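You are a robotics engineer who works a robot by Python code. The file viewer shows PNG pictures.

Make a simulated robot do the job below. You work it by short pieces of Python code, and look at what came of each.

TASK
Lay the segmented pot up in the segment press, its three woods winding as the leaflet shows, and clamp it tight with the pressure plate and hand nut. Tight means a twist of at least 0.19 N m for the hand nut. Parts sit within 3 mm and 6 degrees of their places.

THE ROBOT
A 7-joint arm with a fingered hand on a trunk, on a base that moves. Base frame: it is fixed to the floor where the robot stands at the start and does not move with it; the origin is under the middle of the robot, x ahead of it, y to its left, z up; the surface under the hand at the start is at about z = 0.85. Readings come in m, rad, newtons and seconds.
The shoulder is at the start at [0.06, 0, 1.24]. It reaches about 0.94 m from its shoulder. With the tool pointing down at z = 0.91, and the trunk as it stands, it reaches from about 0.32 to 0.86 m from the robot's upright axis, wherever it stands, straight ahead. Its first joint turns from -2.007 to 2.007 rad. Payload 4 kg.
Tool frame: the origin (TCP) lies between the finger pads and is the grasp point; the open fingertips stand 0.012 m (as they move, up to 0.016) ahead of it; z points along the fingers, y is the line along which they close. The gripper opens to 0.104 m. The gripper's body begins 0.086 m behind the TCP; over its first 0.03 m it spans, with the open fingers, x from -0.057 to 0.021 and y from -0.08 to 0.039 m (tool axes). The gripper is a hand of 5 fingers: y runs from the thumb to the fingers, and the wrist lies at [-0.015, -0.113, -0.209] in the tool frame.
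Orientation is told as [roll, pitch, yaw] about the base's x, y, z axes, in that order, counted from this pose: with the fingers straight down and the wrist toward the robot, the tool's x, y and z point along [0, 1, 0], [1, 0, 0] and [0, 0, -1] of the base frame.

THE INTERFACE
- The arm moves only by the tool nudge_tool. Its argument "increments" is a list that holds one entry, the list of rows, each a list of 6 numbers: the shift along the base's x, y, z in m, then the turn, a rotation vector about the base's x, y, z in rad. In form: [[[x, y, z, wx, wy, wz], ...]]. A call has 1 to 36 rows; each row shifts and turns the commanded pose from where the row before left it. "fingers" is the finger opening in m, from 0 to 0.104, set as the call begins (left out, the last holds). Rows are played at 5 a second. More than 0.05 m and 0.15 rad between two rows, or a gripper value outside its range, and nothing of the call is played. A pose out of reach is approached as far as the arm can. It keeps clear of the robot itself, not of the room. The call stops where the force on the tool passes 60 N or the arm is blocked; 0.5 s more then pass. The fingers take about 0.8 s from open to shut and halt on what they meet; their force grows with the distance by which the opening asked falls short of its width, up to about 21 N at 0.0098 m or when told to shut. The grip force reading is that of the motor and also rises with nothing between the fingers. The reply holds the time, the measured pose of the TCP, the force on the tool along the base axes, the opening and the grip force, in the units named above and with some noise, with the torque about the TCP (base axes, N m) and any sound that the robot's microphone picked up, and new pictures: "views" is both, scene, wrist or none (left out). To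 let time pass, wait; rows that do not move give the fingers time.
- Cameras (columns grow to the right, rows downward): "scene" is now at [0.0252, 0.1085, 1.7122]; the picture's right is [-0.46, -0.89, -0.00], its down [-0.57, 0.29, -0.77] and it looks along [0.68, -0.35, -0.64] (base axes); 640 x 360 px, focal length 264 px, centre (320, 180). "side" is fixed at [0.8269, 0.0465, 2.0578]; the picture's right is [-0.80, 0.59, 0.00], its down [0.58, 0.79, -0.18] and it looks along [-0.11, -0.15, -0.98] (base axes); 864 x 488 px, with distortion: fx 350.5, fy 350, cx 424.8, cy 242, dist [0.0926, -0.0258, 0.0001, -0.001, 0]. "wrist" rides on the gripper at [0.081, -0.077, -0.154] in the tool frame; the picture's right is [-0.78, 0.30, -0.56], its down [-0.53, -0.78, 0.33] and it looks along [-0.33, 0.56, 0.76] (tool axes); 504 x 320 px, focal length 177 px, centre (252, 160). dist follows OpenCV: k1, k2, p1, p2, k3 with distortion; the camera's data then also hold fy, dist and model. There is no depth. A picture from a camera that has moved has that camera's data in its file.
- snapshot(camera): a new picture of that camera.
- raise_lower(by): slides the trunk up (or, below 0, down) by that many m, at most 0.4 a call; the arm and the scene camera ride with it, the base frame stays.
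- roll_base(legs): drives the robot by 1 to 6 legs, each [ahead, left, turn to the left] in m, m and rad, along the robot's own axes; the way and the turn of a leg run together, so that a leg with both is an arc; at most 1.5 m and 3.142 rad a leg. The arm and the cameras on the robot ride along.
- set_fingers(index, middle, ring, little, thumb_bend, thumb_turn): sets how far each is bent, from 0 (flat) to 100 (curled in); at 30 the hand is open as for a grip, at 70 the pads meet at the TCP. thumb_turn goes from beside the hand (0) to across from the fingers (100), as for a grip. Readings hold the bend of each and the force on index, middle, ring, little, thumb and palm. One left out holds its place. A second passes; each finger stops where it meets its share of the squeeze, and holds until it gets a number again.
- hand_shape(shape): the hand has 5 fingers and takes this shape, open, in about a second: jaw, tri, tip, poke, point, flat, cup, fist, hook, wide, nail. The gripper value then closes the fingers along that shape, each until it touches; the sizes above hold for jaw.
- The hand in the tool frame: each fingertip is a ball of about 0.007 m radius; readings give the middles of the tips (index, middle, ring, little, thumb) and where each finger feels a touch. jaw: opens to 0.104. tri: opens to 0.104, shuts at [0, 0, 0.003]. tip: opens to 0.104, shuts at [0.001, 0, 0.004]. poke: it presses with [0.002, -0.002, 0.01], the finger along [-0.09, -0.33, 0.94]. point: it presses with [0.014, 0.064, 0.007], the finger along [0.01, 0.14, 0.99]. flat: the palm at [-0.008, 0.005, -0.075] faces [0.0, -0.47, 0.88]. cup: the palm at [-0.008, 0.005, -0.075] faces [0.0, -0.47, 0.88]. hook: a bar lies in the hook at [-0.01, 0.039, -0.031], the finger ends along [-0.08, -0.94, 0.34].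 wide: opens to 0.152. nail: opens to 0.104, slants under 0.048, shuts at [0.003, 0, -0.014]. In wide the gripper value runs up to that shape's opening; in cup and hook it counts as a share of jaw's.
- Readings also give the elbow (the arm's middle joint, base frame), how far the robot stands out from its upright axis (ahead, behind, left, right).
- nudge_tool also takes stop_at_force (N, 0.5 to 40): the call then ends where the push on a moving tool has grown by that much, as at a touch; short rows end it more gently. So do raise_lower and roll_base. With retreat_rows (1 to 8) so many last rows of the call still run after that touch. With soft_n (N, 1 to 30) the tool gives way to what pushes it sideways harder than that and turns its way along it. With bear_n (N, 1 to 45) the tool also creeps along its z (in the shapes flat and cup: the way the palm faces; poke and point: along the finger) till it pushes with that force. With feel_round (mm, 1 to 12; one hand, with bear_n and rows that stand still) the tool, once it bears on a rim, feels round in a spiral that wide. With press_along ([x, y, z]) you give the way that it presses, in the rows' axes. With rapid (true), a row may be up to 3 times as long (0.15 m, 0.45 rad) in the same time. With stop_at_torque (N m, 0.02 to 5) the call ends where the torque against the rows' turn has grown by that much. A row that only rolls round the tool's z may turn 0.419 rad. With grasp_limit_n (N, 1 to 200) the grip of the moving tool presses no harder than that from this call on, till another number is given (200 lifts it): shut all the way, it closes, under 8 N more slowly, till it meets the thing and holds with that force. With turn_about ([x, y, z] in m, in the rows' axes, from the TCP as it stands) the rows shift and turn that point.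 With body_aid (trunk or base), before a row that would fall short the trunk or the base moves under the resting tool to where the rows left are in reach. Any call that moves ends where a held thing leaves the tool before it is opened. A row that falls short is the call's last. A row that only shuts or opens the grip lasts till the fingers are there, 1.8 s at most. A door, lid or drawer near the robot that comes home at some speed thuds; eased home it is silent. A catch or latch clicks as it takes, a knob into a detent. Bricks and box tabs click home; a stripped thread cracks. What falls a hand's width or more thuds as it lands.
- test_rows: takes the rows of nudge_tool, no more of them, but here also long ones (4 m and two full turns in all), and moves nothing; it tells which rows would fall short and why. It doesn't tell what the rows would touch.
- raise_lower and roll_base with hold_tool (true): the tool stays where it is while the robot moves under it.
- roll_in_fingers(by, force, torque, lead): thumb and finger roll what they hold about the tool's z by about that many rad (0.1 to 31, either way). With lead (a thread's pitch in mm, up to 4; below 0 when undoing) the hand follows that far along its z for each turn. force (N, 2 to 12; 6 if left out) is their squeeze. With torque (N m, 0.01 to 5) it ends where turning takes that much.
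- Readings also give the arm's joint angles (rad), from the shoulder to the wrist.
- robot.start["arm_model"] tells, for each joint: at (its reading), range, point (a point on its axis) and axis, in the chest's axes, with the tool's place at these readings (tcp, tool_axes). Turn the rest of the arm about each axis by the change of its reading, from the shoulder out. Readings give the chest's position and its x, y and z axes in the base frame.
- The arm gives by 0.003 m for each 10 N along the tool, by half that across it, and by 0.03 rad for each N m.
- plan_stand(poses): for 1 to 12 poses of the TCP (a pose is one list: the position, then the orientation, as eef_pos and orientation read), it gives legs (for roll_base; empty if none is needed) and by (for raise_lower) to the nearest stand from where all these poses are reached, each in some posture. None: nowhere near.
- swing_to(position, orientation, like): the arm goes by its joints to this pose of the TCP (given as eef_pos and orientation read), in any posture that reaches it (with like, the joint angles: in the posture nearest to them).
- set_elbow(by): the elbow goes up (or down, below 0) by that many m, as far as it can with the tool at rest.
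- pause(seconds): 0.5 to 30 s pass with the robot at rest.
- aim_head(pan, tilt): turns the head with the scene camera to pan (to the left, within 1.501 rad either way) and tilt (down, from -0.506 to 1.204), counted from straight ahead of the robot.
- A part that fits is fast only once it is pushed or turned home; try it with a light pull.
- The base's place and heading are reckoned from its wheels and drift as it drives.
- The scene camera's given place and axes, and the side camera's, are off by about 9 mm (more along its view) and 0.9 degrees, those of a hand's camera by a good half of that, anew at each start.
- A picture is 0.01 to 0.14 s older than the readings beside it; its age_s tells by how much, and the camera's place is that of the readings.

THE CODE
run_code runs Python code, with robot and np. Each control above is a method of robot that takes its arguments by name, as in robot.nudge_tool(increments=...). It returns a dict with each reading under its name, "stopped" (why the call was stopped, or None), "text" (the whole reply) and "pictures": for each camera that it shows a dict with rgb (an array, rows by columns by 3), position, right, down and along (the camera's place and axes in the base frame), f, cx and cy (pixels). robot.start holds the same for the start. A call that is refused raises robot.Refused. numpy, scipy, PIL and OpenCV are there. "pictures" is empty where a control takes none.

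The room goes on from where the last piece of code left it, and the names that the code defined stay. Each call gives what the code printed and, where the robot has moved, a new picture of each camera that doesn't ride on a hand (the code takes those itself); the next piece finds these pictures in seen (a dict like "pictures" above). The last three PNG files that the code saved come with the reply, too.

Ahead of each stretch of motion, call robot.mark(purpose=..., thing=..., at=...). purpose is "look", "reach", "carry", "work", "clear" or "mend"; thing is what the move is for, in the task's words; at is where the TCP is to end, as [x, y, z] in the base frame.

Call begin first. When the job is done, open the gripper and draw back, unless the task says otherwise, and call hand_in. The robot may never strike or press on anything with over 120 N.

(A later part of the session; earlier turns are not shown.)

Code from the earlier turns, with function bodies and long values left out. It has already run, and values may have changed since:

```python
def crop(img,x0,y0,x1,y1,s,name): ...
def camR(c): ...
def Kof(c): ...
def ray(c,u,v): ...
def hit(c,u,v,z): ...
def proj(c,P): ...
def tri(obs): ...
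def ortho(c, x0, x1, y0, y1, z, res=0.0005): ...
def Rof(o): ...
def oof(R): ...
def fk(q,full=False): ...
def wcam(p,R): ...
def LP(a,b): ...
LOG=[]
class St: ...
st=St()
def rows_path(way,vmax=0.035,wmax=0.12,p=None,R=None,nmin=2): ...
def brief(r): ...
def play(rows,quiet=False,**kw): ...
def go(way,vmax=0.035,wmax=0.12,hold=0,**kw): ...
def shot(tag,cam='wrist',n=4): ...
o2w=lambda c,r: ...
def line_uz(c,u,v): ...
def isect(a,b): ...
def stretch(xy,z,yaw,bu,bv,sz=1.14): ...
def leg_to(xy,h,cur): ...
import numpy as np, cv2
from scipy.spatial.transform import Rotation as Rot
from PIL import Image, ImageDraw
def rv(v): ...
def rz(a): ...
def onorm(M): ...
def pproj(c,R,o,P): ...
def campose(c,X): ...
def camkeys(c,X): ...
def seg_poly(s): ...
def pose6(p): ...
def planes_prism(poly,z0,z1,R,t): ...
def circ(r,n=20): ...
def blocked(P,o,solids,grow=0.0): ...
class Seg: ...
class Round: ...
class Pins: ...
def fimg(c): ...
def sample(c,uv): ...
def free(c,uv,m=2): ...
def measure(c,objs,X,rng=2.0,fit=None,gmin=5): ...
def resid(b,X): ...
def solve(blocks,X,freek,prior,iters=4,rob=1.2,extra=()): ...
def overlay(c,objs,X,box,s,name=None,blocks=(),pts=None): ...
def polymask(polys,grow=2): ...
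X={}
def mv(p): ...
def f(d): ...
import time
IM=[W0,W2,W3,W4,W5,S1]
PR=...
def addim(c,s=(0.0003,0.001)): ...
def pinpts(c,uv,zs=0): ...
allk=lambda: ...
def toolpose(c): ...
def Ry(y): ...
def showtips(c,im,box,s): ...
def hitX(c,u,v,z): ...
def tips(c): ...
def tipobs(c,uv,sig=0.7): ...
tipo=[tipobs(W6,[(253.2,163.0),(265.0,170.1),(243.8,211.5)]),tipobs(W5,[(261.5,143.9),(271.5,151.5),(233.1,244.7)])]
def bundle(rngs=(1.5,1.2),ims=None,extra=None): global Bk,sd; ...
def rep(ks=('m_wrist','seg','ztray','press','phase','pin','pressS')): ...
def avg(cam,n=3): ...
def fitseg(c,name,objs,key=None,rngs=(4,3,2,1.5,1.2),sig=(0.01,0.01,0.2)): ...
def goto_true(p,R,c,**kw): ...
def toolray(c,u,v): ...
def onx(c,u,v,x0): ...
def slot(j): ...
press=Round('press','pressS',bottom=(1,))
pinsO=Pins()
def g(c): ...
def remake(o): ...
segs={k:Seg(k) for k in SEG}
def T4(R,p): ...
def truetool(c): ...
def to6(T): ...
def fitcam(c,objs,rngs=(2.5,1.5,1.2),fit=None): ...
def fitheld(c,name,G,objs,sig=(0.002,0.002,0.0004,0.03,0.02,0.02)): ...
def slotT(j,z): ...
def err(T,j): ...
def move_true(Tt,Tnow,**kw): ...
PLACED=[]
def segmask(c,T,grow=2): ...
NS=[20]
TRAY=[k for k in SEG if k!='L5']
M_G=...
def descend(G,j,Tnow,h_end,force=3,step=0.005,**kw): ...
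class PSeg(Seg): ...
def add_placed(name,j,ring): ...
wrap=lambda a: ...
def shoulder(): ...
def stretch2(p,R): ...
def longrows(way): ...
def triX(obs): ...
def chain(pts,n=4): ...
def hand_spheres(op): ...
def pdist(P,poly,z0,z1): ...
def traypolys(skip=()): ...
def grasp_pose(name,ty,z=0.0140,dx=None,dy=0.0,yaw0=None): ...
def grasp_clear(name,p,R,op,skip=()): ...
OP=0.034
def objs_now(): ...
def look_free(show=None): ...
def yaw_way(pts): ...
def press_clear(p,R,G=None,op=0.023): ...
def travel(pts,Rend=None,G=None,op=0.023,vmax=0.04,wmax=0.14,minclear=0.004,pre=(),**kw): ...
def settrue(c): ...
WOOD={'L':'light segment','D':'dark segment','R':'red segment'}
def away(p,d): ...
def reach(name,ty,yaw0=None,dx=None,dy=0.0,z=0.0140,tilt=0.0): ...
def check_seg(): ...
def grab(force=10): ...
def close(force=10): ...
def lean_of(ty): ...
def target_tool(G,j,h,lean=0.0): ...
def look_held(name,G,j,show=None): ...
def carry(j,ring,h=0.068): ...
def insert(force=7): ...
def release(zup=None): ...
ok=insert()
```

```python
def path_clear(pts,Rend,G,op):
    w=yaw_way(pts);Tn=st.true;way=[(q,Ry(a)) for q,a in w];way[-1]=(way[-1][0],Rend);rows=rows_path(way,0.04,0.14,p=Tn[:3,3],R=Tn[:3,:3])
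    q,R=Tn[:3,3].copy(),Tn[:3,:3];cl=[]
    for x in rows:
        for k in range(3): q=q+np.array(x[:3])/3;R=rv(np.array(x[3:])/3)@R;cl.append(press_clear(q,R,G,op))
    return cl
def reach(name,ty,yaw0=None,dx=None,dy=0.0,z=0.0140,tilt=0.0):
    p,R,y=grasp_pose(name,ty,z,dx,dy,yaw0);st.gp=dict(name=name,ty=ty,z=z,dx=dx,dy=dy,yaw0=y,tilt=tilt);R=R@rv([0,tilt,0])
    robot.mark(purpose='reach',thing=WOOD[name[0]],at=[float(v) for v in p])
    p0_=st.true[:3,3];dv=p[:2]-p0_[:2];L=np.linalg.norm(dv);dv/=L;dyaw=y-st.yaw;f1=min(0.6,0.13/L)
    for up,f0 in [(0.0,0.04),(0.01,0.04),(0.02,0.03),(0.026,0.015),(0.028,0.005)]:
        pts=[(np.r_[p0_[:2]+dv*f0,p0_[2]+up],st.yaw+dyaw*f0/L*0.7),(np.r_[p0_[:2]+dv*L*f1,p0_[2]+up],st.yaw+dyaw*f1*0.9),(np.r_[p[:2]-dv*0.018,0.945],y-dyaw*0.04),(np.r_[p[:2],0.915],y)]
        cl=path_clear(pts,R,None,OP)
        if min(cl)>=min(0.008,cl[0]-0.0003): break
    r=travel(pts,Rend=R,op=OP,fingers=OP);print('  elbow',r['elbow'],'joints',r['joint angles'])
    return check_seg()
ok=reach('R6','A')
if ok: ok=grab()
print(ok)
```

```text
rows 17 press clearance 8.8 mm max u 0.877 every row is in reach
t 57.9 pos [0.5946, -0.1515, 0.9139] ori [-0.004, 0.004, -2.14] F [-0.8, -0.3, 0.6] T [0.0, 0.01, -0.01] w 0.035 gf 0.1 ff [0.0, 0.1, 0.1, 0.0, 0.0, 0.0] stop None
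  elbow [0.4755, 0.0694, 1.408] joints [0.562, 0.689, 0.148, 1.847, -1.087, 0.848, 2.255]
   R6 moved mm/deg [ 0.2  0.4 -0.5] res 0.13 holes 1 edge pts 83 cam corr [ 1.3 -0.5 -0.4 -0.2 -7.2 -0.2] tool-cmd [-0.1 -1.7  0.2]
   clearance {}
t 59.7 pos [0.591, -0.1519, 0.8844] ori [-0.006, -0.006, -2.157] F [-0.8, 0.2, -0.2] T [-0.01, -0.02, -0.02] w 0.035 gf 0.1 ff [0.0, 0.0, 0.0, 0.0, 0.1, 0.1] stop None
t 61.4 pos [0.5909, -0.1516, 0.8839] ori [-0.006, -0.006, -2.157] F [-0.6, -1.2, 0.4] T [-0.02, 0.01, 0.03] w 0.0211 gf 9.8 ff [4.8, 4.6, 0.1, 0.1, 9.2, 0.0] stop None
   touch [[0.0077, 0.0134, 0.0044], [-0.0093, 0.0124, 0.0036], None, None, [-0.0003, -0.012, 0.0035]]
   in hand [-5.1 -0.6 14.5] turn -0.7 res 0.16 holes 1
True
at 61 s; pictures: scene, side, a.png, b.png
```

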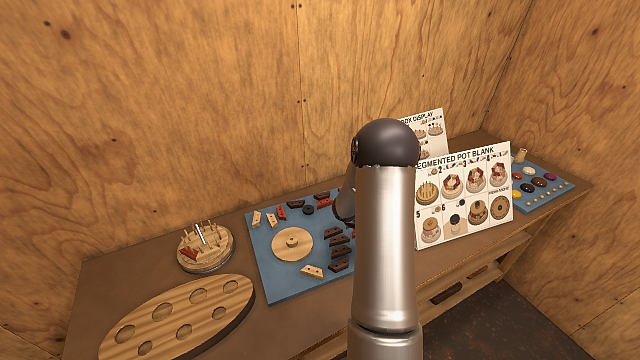

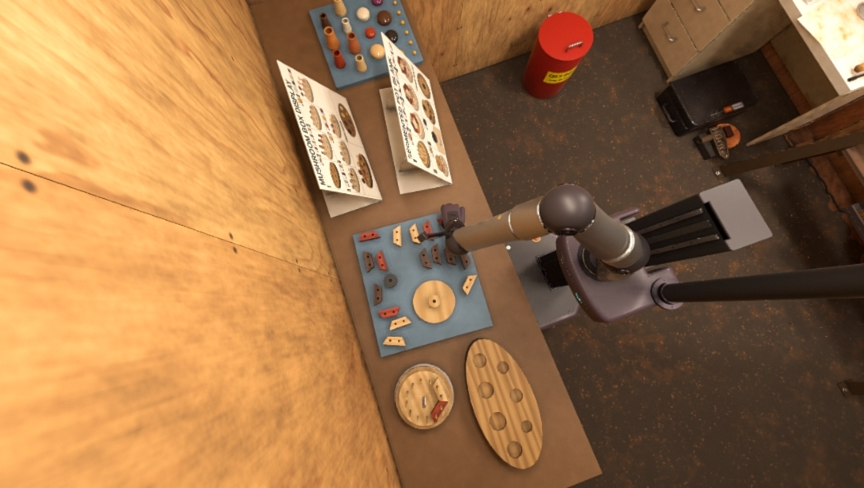

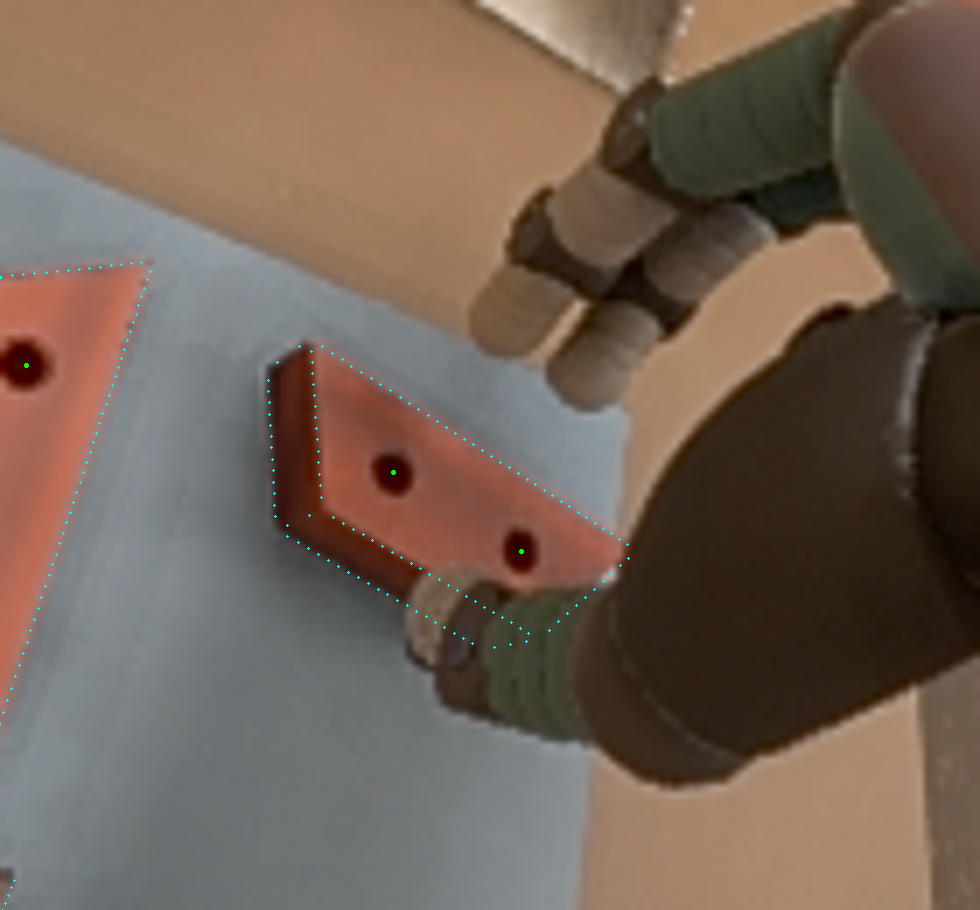

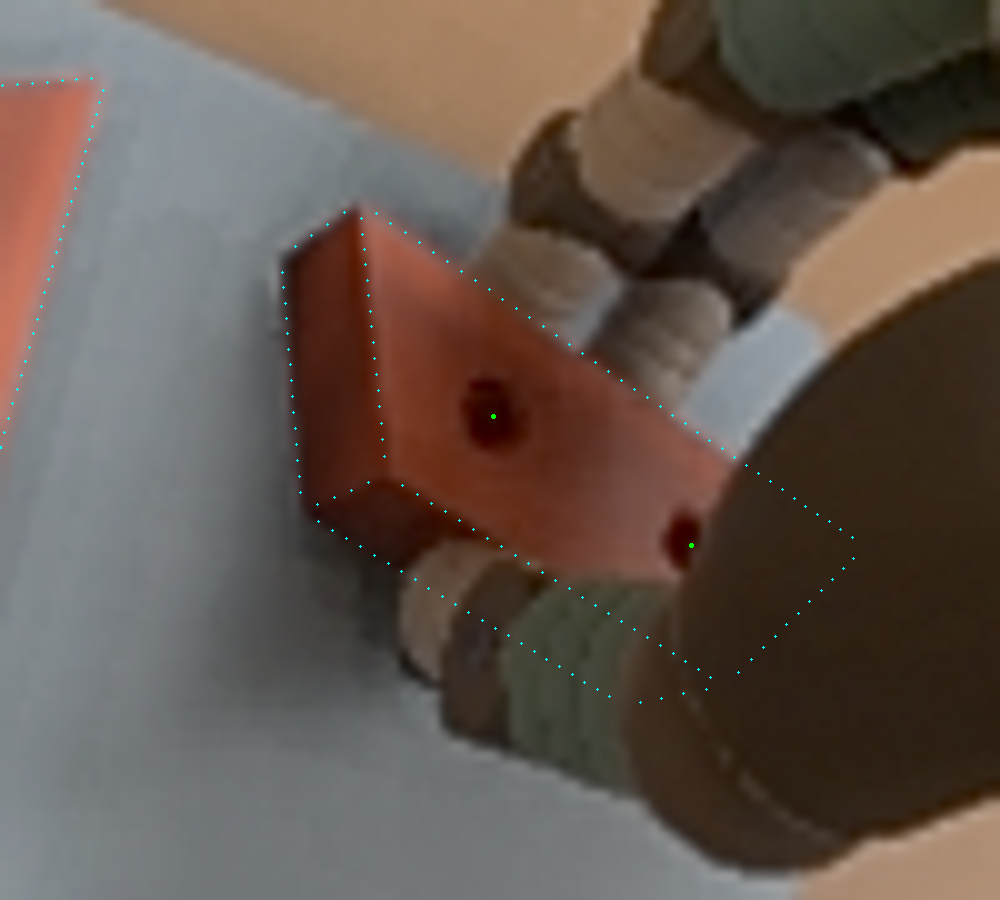

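```python
byt={c['tag']:c for c in LOG};print([c['tag'] for c in LOG if c['cam']=='wrist'])
tags=[c['tag'] for c in LOG if c['cam']=='wrist'];ig=[i for i,t in enumerate(tags) if t.startswith('g')][0]
X['D3old']=X['D3'].copy();R6g=X['R6'].copy()
for c in IM: c['objs']=[Seg('D3','D3old') if o.name=='D3' else o for o in c['objs']]
new=[]
for i,t in enumerate(tags):
    c=byt[t]
    if t[0] in 'fph' and 'objs' in c and not any(c is d for d in IM):
        c['objs']=[(PSeg(o.name,o.key) if o.key.startswith('P') else o) if hasattr(o,'key') else o for o in c['objs']]
        if i<ig: c['objs']=[Seg('D3','D3old') if o.name=='D3' else o for o in c['objs']]
        new.append(c)
X['D3'][:2]+=np.array([-0.002,0.0003])
for k in X:
    if k.startswith('P'): PR[k]=(X[k].copy(),[0.002,0.002,0.002,0.02,0.01,0.01])
X['nutS']=np.array([0.022,0.005,0.021]);PR['nutS']=(X['nutS'].copy(),[0.003,0.004,0.003])
IM+=new
allk=lambda:[k for k in X if k not in('m_scene','H') and not(k.startswith('n_') and k[2:] not in [c['tag'] for c in IM])]
t0=time.time();bundle((2,1.3,1.2),extra=[]);print(time.time()-t0);rep();rep(('D3','D3old','nutS','holez','PL5','PR4'))
for c in IM:
    if c['cam']=='wrist': print(c['tag'],np.round(X['n_'+c['tag']]*1000,1))
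print([f(X) for f,k in tipo])
```

```text
['w0', 'leaflet', 'w2', 'w3', 'w4', 'w5', 'w6', 'w7', 'w7b', 'tmp', 'w8', 'w9', 'h21', 'h22', 'h23', 'h24', 'f25', 'p26', 'g27', 'h28', 'h29', 'f30', 'p31', 'g32']
med {'w0': 0.14, 'w2': 0.14, 'w3': 0.13, 'w4': 0.11, 'w5': 0.14, 'side1': 0.11, 'w6': 0.15, 'w7': 0.15, 'w8': 0.15, 'w9': 0.15, 'h21': 0.16, 'h22': 0.18, 'h23': 0.18, 'h24': 0.23, 'f25': 0.15, 'p26': 0.13, 'h28': 0.14, 'h29': 0.15, 'f30': 0.13, 'p31': 0.11}
27.993884563446045
m_wrist [-0.0015  0.0072 -0.0027  0.0026 -0.0035  0.0019] [0.0003 0.0003 0.0007 0.0007 0.0006 0.0008]
seg [0.0125 0.0122 0.0297 0.0183 0.014 ] [0. 0. 0. 0. 0.]
ztray [0.8685] [0.0007]
press [0.992  0.2554 0.8878] [0.0004 0.0004 0.0007]
phase [0.0641] [0.001]
pin [0.054  0.0028 0.0547 0.004  0.099 ] [0.0001 0.     0.0001 0.     0.    ]
pressS [ 0.0897 -0.022  -0.0106  0.0777 -0.0105 -0.    ] [0.0001 0.     0.0001 0.0001 0.0001 0.    ]
D3 [ 0.7303 -0.0903  2.8152] [0.0004 0.0004 0.0032]
D3old [ 0.7322 -0.0908  2.7883] [0.0004 0.0004 0.0024]
nutS [0.022  0.0075 0.0213] [0.0001 0.0002 0.0001]
holez [0.0003] [0.]
PL5 [ 0.9407  0.2655  0.8888  2.9459 -0.005  -0.0103] [0.0004 0.0005 0.0007 0.0048 0.0081 0.0073]
PR4 [ 0.9756  0.3045  0.8875  1.9    -0.0033  0.0001] [0.0005 0.0006 0.0013 0.0055 0.0074 0.0095]
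w0 [-0.2  0.3 -0.1 -0.2  0.4 -1.4]
w2 [ 0.2 -0.3  0.1  2.4 -0.4  1.7]
w3 [-0.   0.   0.1 -0.2 -0.9  0.3]
w4 [ 0.1 -0.  -0.4 -0.9 -0.1 -0.3]
w5 [-0.  -0.4 -0.1  0.1  0.7  0.4]
w6 [-0.6 -0.1  0.9  0.1  0.6  1.6]
w7 [-0.1 -0.3  0.3 -0.1  0.5  1.1]
w8 [ 0.4  0.3 -0.2 -0.6  1.5 -2. ]
w9 [-0.  -0.2  0.5  1.2 -0.3 -0.5]
h21 [ 1.   0.7 -0.3 -0.7  0.1 -0.9]
h22 [-0.7  0.1 -0.6 -0.5 -0.8 -0. ]
h23 [ 0.6  0.5 -0.8 -1.6 -0.7  0.4]
h24 [ 0.7 -0.7  0.4  0.6  0.1 -0.1]
f25 [-1.2  0.  -0.   0.4 -1.3 -0.6]
p26 [-0.6  0.6  0.3 -3.8 -0.5  0.1]
h28 [ 0.2  0.5  0.3 -0.1  0.6  1.3]
h29 [ 0.1  0.1  0.1  0.5 -0.8  0.5]
f30 [ 0.3  0.6 -0.8  1.5 -0.5 -0.3]
p31 [-0.  -0.6 -0.2  0.8  0.7 -1.1]
[array([ 0.197 , -0.4396,  0.1072,  0.6503,  0.136 ,  0.7527]), array([-0.3525,  0.8976, -0.448 , -1.1795,  0.591 , -0.1465])]
at 61 s; pictures: none, as the robot has not moved
```

```python
X['seg'][3]=0.0181
for k,(j,rg) in {'PL5':(6,0),'PR4':(4,0)}.items(): X[k]=to6(slotT(j,X['press'][2]+0.018*rg))
c=byt['g32'];X['R6']=R6g+[0.0003,0,0];fitcam(c,c['objs'],fit=[o.name for o in c['objs'] if o.name!='R6']);settrue(c)
B,s,e=fitseg(c,'R6',c['objs'],rngs=(3,2,1.5,1.2),sig=(0.004,0.004,0.08));st.G=np.linalg.inv(st.true)@T4(*segs['R6'].pose(X));print(st.G[:3,3],e)
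ok=carry(10,0);print(ok)
```

```text
[-0.0052 -0.0002  0.0153] 0.12890942578294445
  rows 17 press clearance 12.5 mm max u 0.952 every row is in reach
t 66.0 pos [1.0138, 0.2096, 0.9693] ori [0.001, 0.01, -1.238] F [0.3, -0.8, -0.3] T [0.0, -0.04, -0.01] w 0.0213 gf 9.9 ff [4.5, 5.0, 0.0, 0.0, 9.3, 0.0] stop None
  holes off (along,out) mm [[-0.88, -0.6], [-0.87, -1.16]] bottom over base 67.0 yaw 1.17 tilt [-0.44  0.94]
  cam corr [-0.9 -0.9  0.6  0.1  2.7  0.6] in hand [-5.3 -0.2 15.4] holes seen 1 res 0.20 pins 0.18 tool-cmd [ 1.3 -1.1 -0.4]
True
at 66 s; pictures: scene, side, c.png
```

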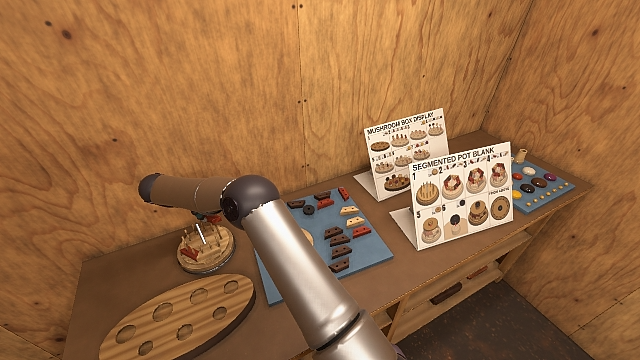

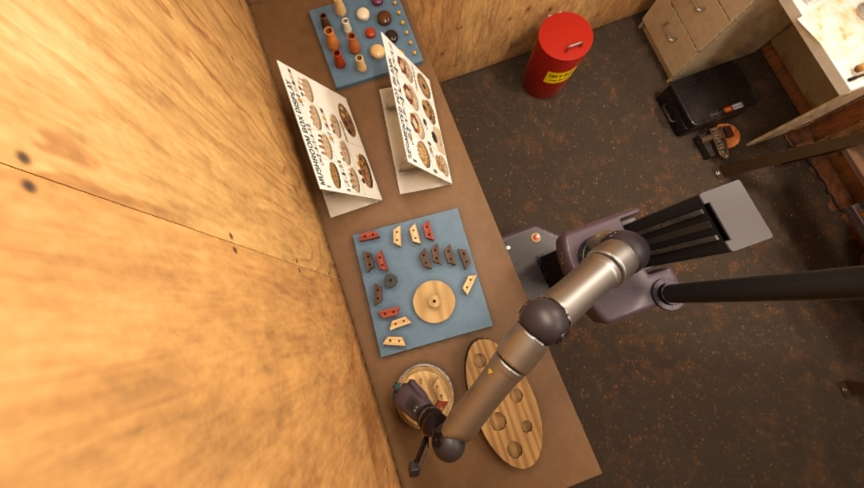

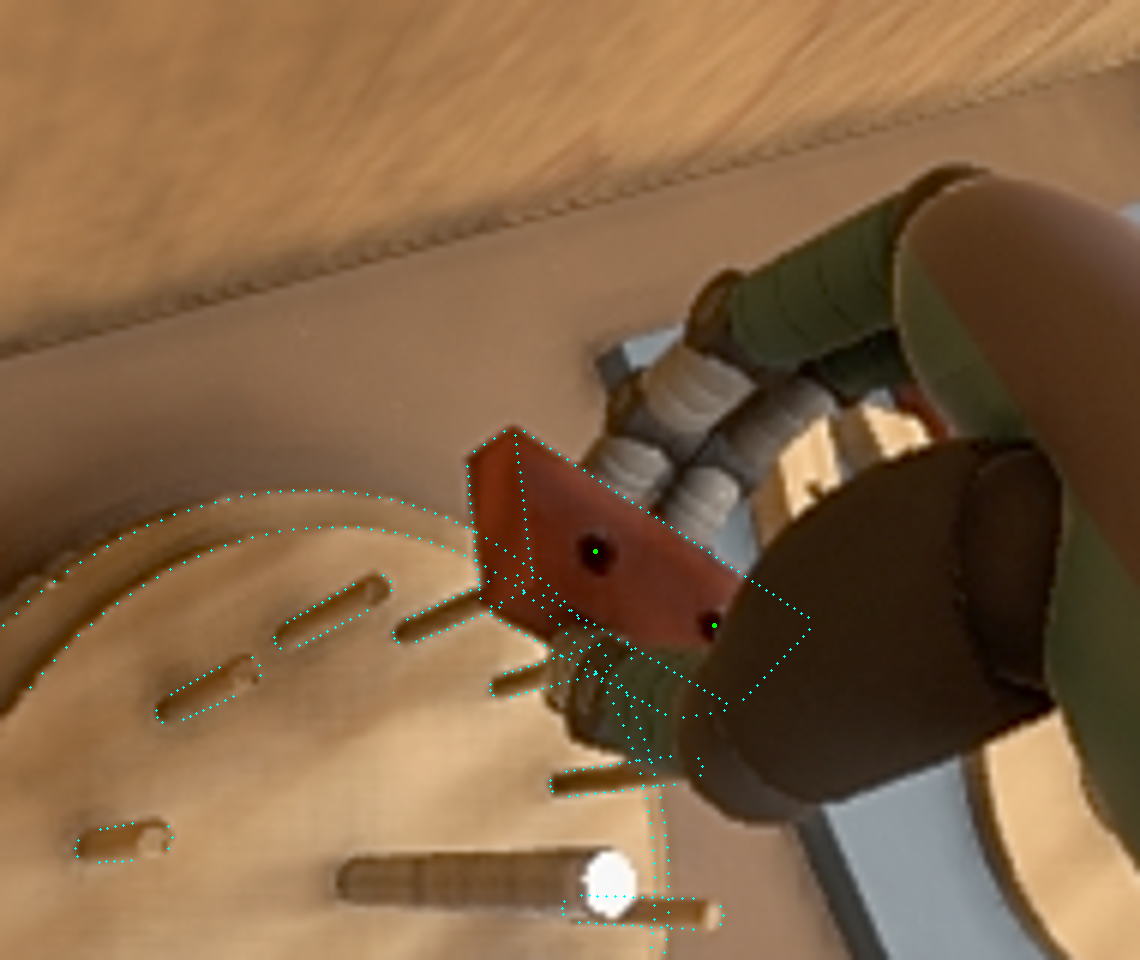

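```python
ok=insert();print(ok)
if ok:
    Image.open('c.png').save('b.png');print(release())
```

```text
t 69.3 pos [1.0141, 0.2079, 0.9173] ori [-0.016, 0.021, -1.257] F [1.6, 1.2, 0.8] T [-0.01, -0.02, 0.02] w 0.0182 gf 10.3 ff [4.0, 4.8, 0.0, 0.0, 9.3, 0.0] stop None
  holes off (along,out) mm [[-0.28, -0.46], [-0.27, -0.14]] bottom over base 13.9 yaw -0.65 tilt [-0.02 -0.08]
  cam corr [-0.9  0.4 -0.1 -0.2  2.4  2.4] in hand [-3.8 -0.4 15.5] holes seen 0 res 0.16 pins 0.23 tool-cmd [ 0.3 -1.5  0.6]
True
t 71.1 pos [1.0147, 0.207, 1.0045] ori [-0.016, 0.021, -1.257] F [0.5, 0.2, -0.2] T [-0.01, 0.02, 0.03] w 0.0348 gf 0.0 ff [0.1, 0.0, 0.0, 0.0, 0.1, 0.0] stop None
   placed off mm/deg [ 0.1 -0.4  0.1  0.1 -0.2 -0.4] res 0.09 pts 79
True
at 71 s; pictures: scene, side, b.png, c.png
```

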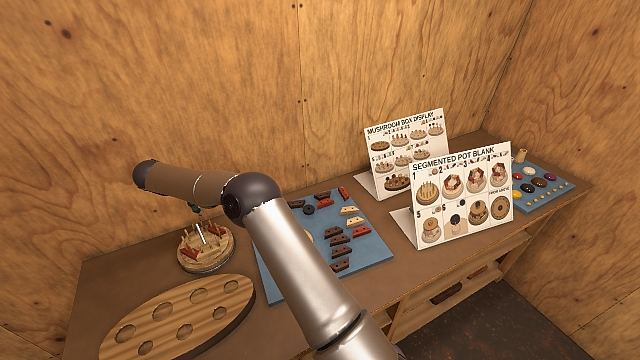

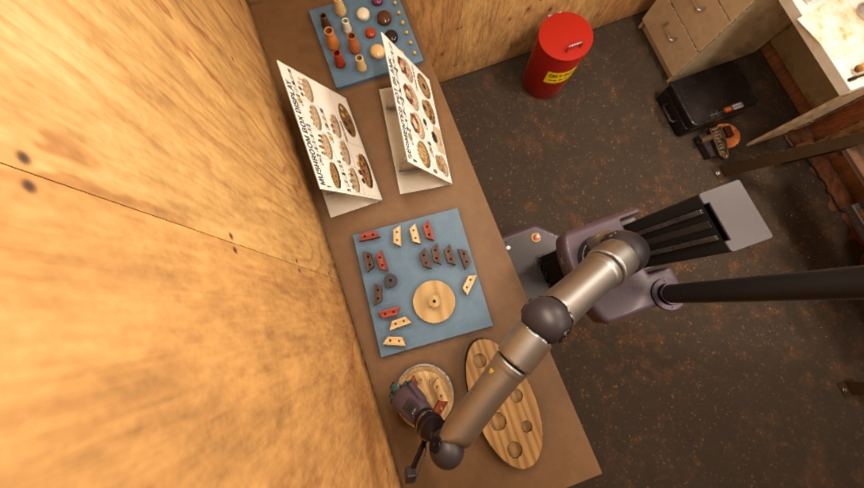

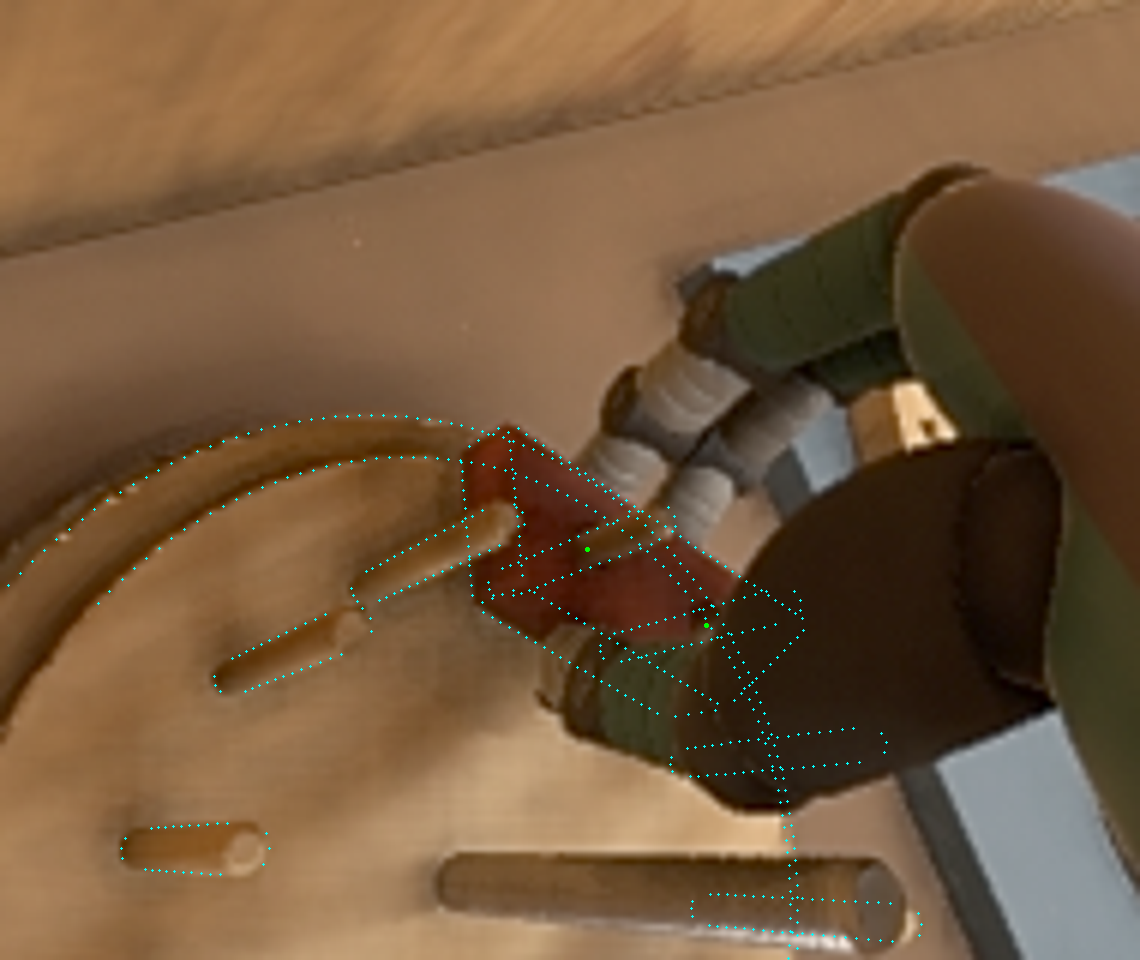

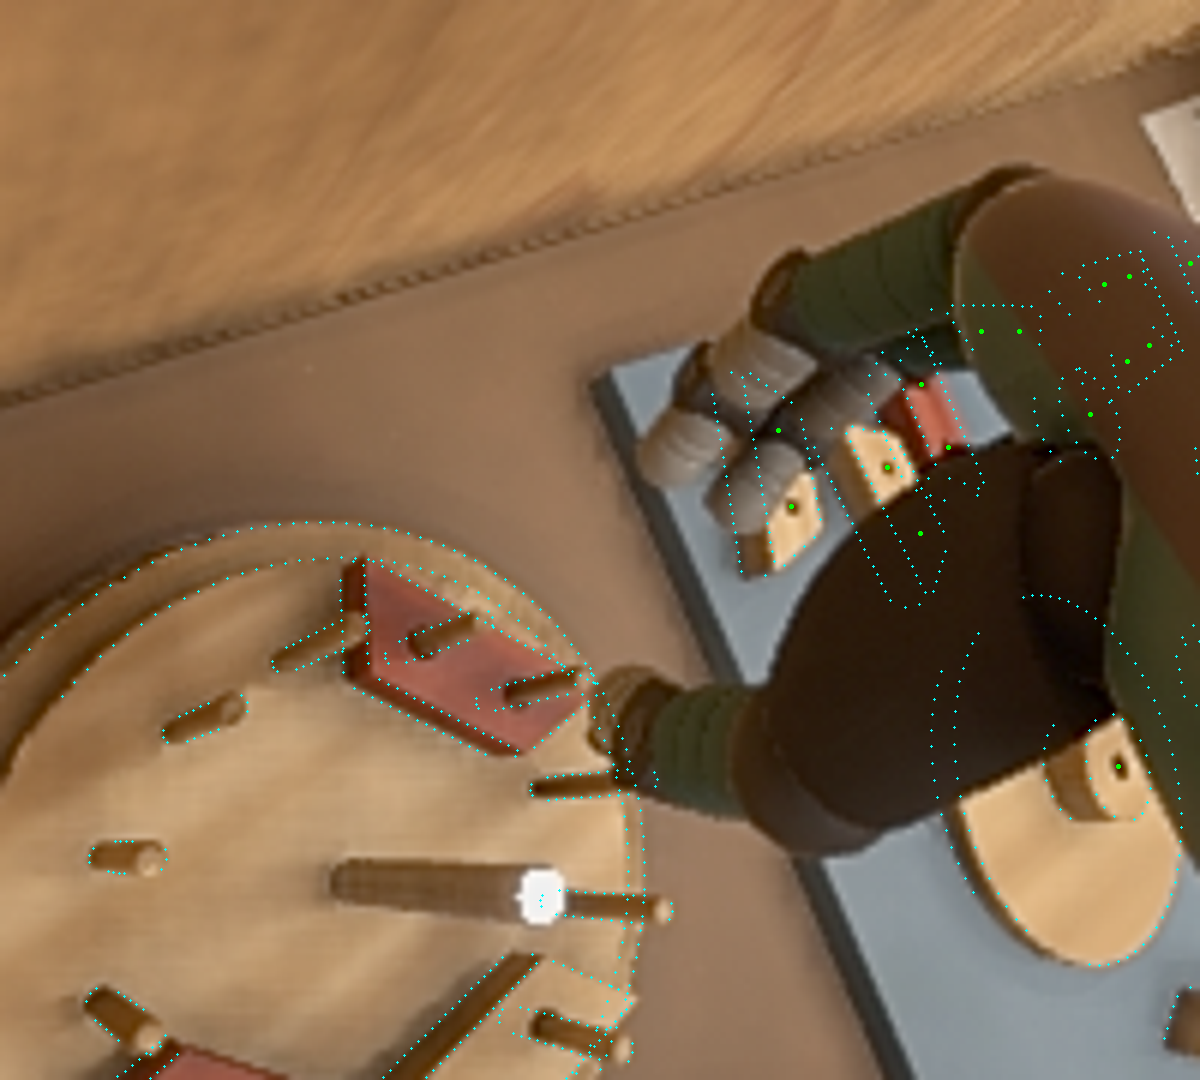

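```python
def lean_of(ty): return np.radians(0.0 if ty=='A' else -1.0)
def cycle(name,ty,j,ring,**kw):
    if ty=='A': kw.setdefault('dx',0.0)
    for step,f in [('reach',lambda:reach(name,ty,**kw)),('grab',grab),('carry',lambda:carry(j,ring)),('insert',insert),('release',release)]:
        if not f(): print('HALT at',step);return False
    print('done',name);return True
cycle('D1','A',2,0)
```

```text
rows 10 press clearance 28.2 mm max u 0.977 every row is in reach
t 73.9 pos [0.9265, -0.0915, 0.916] ori [0.002, 0.002, -0.599] F [0.7, -0.6, 0.9] T [-0.03, 0.01, 0.03] w 0.0348 gf 0.1 ff [0.0, 0.1, 0.1, 0.0, 0.1, 0.0] stop None
  elbow [0.5265, 0.0067, 1.3127] joints [0.555, 1.056, 0.602, 1.257, -1.21, 0.485, 0.902]
   D1 moved mm/deg [ 0.4  0.1 -0.1] res 0.12 holes 1 edge pts 94 cam corr [-1.   0.5  0.1 -1.4 -0.4 -2.6] tool-cmd [ 0.2 -2.5  0.1]
   clearance {}
t 76.3 pos [0.9272, -0.088, 0.8834] ori [0.002, -0.005, -0.592] F [0.8, 0.0, -0.4] T [0.01, -0.01, -0.02] w 0.0348 gf 0.0 ff [0.0, 0.1, 0.1, 0.0, 0.0, 0.1] stop None
t 77.6 pos [0.9265, -0.0874, 0.8813] ori [0.002, -0.005, -0.592] F [0.9, -0.3, 1.0] T [-0.02, 0.02, 0.0] w 0.021 gf 10.3 ff [5.1, 4.0, 0.1, 0.0, 9.3, 0.1] stop None
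   touch [[0.0091, 0.0119, 0.004], [-0.0083, 0.0114, 0.0051], None, None, [0.0009, -0.0144, 0.0034]]
   in hand [-0.9 -2.5 13.8] turn 1.2 res 0.20 holes 2
  rows 14 press clearance 9.1 mm max u 0.978 every row is in reach
t 81.6 pos [1.0287, 0.2982, 0.9687] ori [0.005, -0.008, 0.834] F [0.3, -0.3, -0.3] T [0.01, -0.02, -0.03] w 0.02 gf 10.3 ff [5.8, 3.7, 0.0, 0.1, 9.4, 0.1] stop None
  holes off (along,out) mm [[-0.37, 0.31], [-0.37, 0.29]] bottom over base 66.8 yaw 0.05 tilt [ 1.48 -0.61]
  cam corr [ 0.4 -1.1 -1.  -1.  -1.2  2.6] in hand [-0.9 -2.4 13.9] holes seen 2 res 0.13 pins 0.29 tool-cmd [-0.3 -0.9 -1.1]
t 84.7 pos [1.0296, 0.2964, 0.9171] ori [0.009, 0.008, 0.833] F [0.2, 3.5, 0.8] T [0.04, -0.01, 0.02] w 0.0203 gf 10.7 ff [6.4, 4.5, 0.0, 0.1, 9.2, 0.0] stop None
  holes off (along,out) mm [[0.53, -0.15], [0.54, 0.16]] bottom over base 15.4 yaw -0.65 tilt [ 0.11 -1.12]
  cam corr [ 0.5 -0.4 -0.8  1.1 -2.2  5.9] in hand [-0.8 -2.1 14. ] holes seen 0 res 0.14 pins 0.39 tool-cmd [-0.1 -1.6  1.4]
t 86.6 pos [1.0309, 0.2988, 1.0039] ori [0.006, 0.007, 0.831] F [0.0, 0.2, -0.6] T [0.0, 0.02, 0.01] w 0.0341 gf 0.1 ff [0.1, 0.0, 0.0, 0.0, 0.0, 0.0] stop None
   placed off mm/deg [-0.2  0.5  1.1 -0.1 -0.5 -1.9] res 0.11 pts 74
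done D1
at 87 s; pictures: scene, side, a.png, b.png, c.png
```

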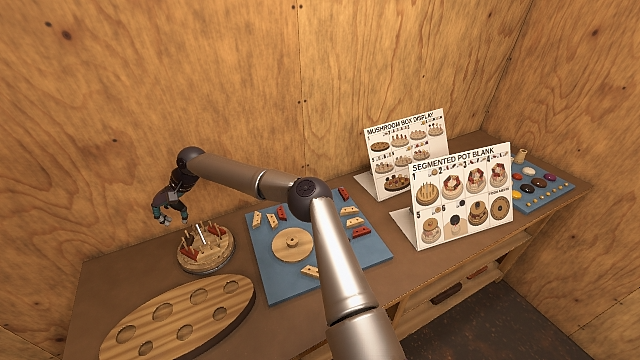

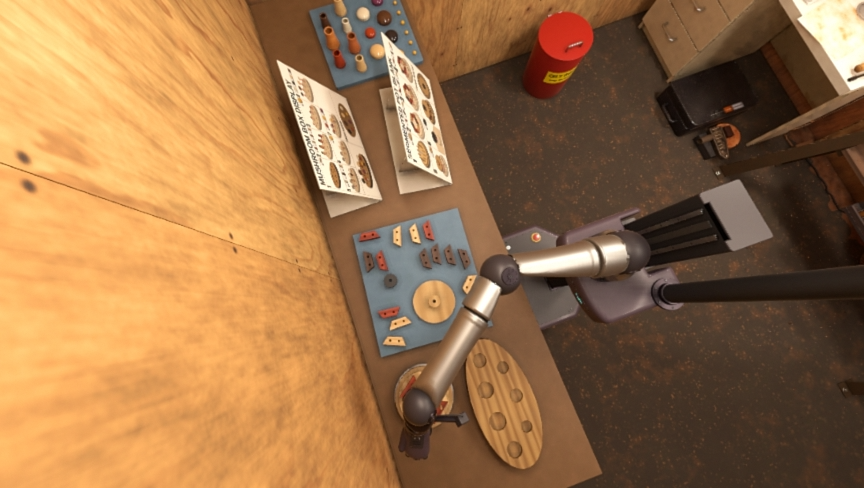

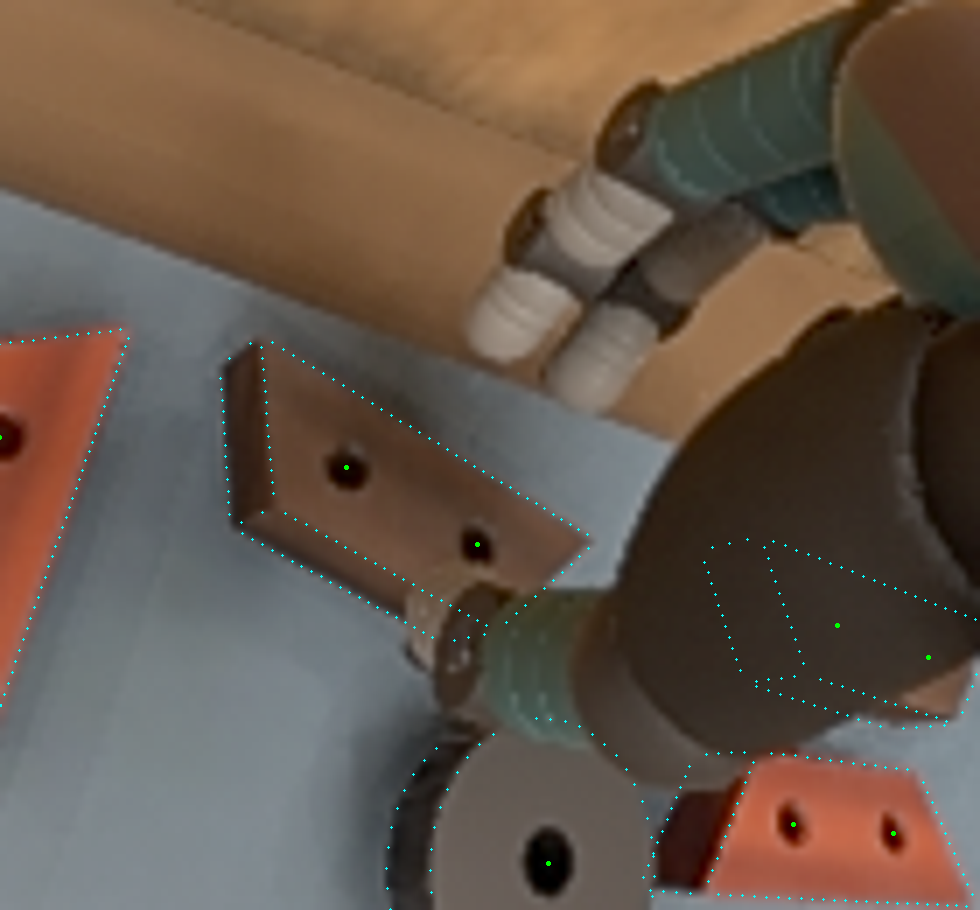

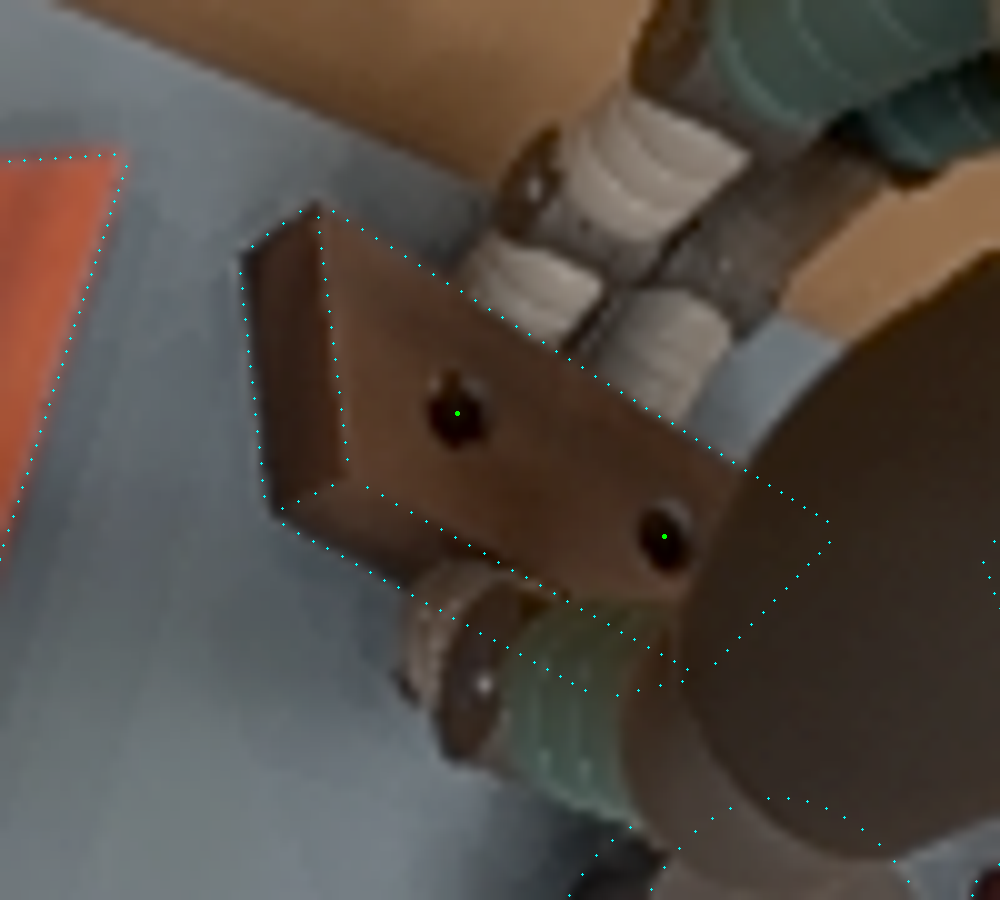

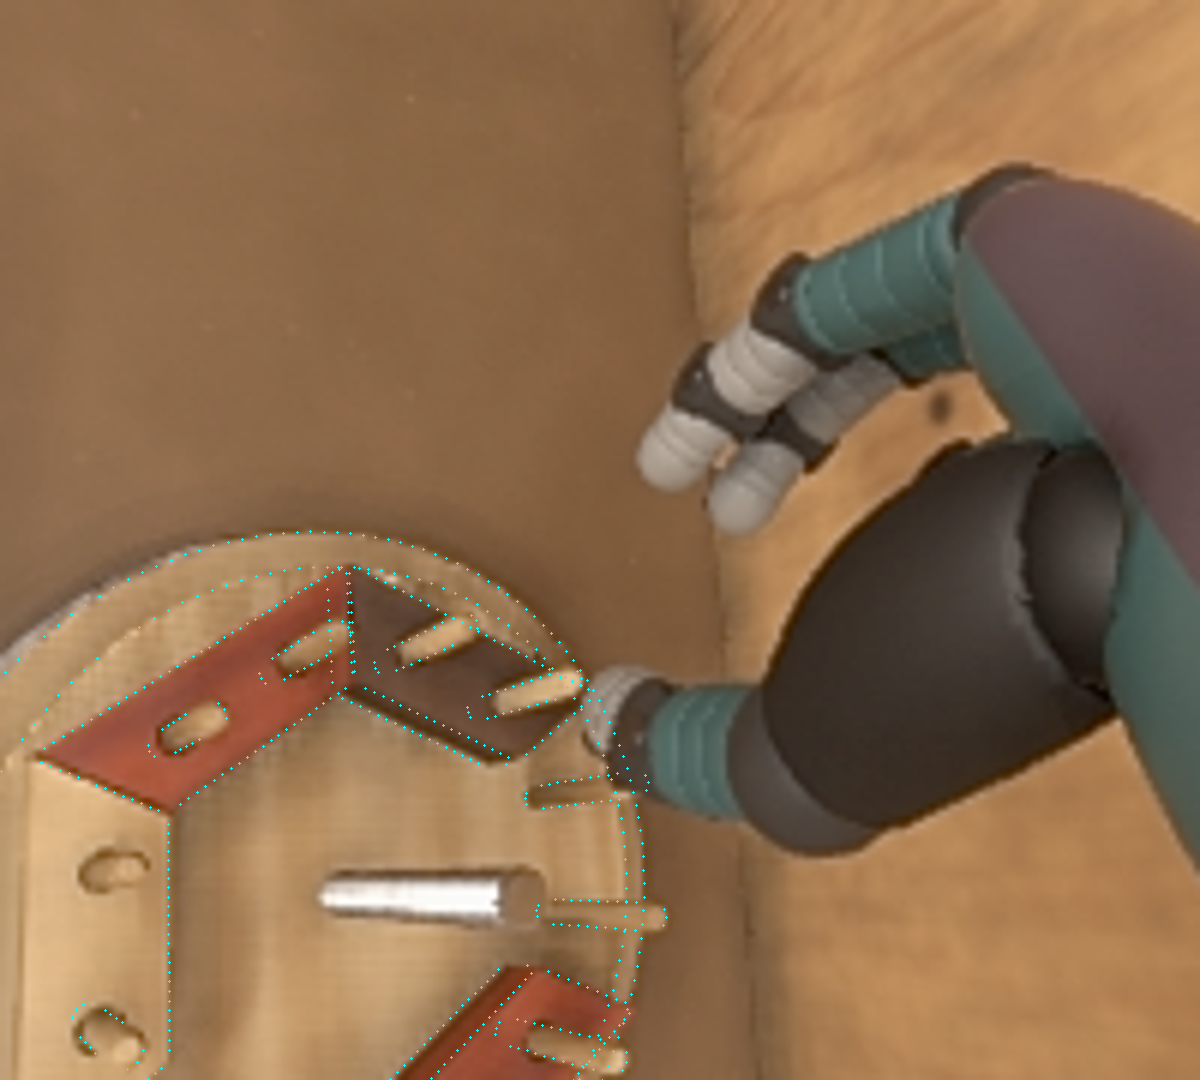

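```python
class QSeg(Seg):
    def __init__(s,name,j,ring): s.name=name;s.j=j;s.ring=ring;s.key='Q';s.keys=['press','phase']
    def pose(s,X):
        th=X['phase'][0]-np.pi/12+s.j*np.pi/6;r=X['pin'][0]*np.cos(np.pi/12);return rz(th-np.pi/2),X['press']+[r*np.cos(th),r*np.sin(th),0.018*s.ring]
    def holes(s,X): return np.zeros((0,3))
DONE=[('L5',6,0),('R4',4,0),('R6',10,0),('D1',2,0)]
_ap=add_placed
def add_placed(name,j,ring): _ap(name,j,ring);DONE.append((name,j,ring))
def press_check(c=None,save=None):
    c=c or shot('sx','side',4);ob=[press,pinsO]+[QSeg(*d) for d in DONE];Y={k:v.copy() for k,v in X.items()}
    for rng in (1.5,1.2):
        B=measure(c,ob,Y,rng);s=solve(B,Y,['press','phase'],{'press':(X['press'],[0.005,0.005,1e-5])},rob=1.5)
    print('  press from above: shift mm',np.round((Y['press']-X['press'])[:2]*1000,1),'turn deg %.2f +- %.2f'%(np.degrees(Y['phase']-X['phase'])[0],np.degrees(s['phase'][0])))
    if save: overlay(c,ob,Y,(385,357,465,437),12,save)
ok=reach('L1','A',dx=0.0);print(ok);press_check(save='c.png')
```

```text
rows 9 press clearance 12.5 mm max u 0.937 every row is in reach
t 89.6 pos [0.9695, 0.066, 0.9148] ori [-0.002, 0.002, 0.864] F [0.5, 0.5, 0.4] T [0.01, 0.0, 0.02] w 0.0341 gf 0.1 ff [0.0, 0.0, 0.0, 0.0, 0.1, 0.0] stop None
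  elbow [0.5566, -0.0289, 1.1631] joints [0.564, 1.496, 1.363, 0.867, -0.834, 1.073, -1.033]
   L1 moved mm/deg [-0.1  0.3  0.3] res 0.13 holes 1 edge pts 92 cam corr [-1.1 -0.7 -0.8 -2.3 -0.4  0.7] tool-cmd [ 0.1 -1.5  0.6]
True
  press from above: shift mm [-0.2  0.3] turn deg 0.68 +- 0.35
at 90 s; pictures: scene, side, a.png, c.png
```

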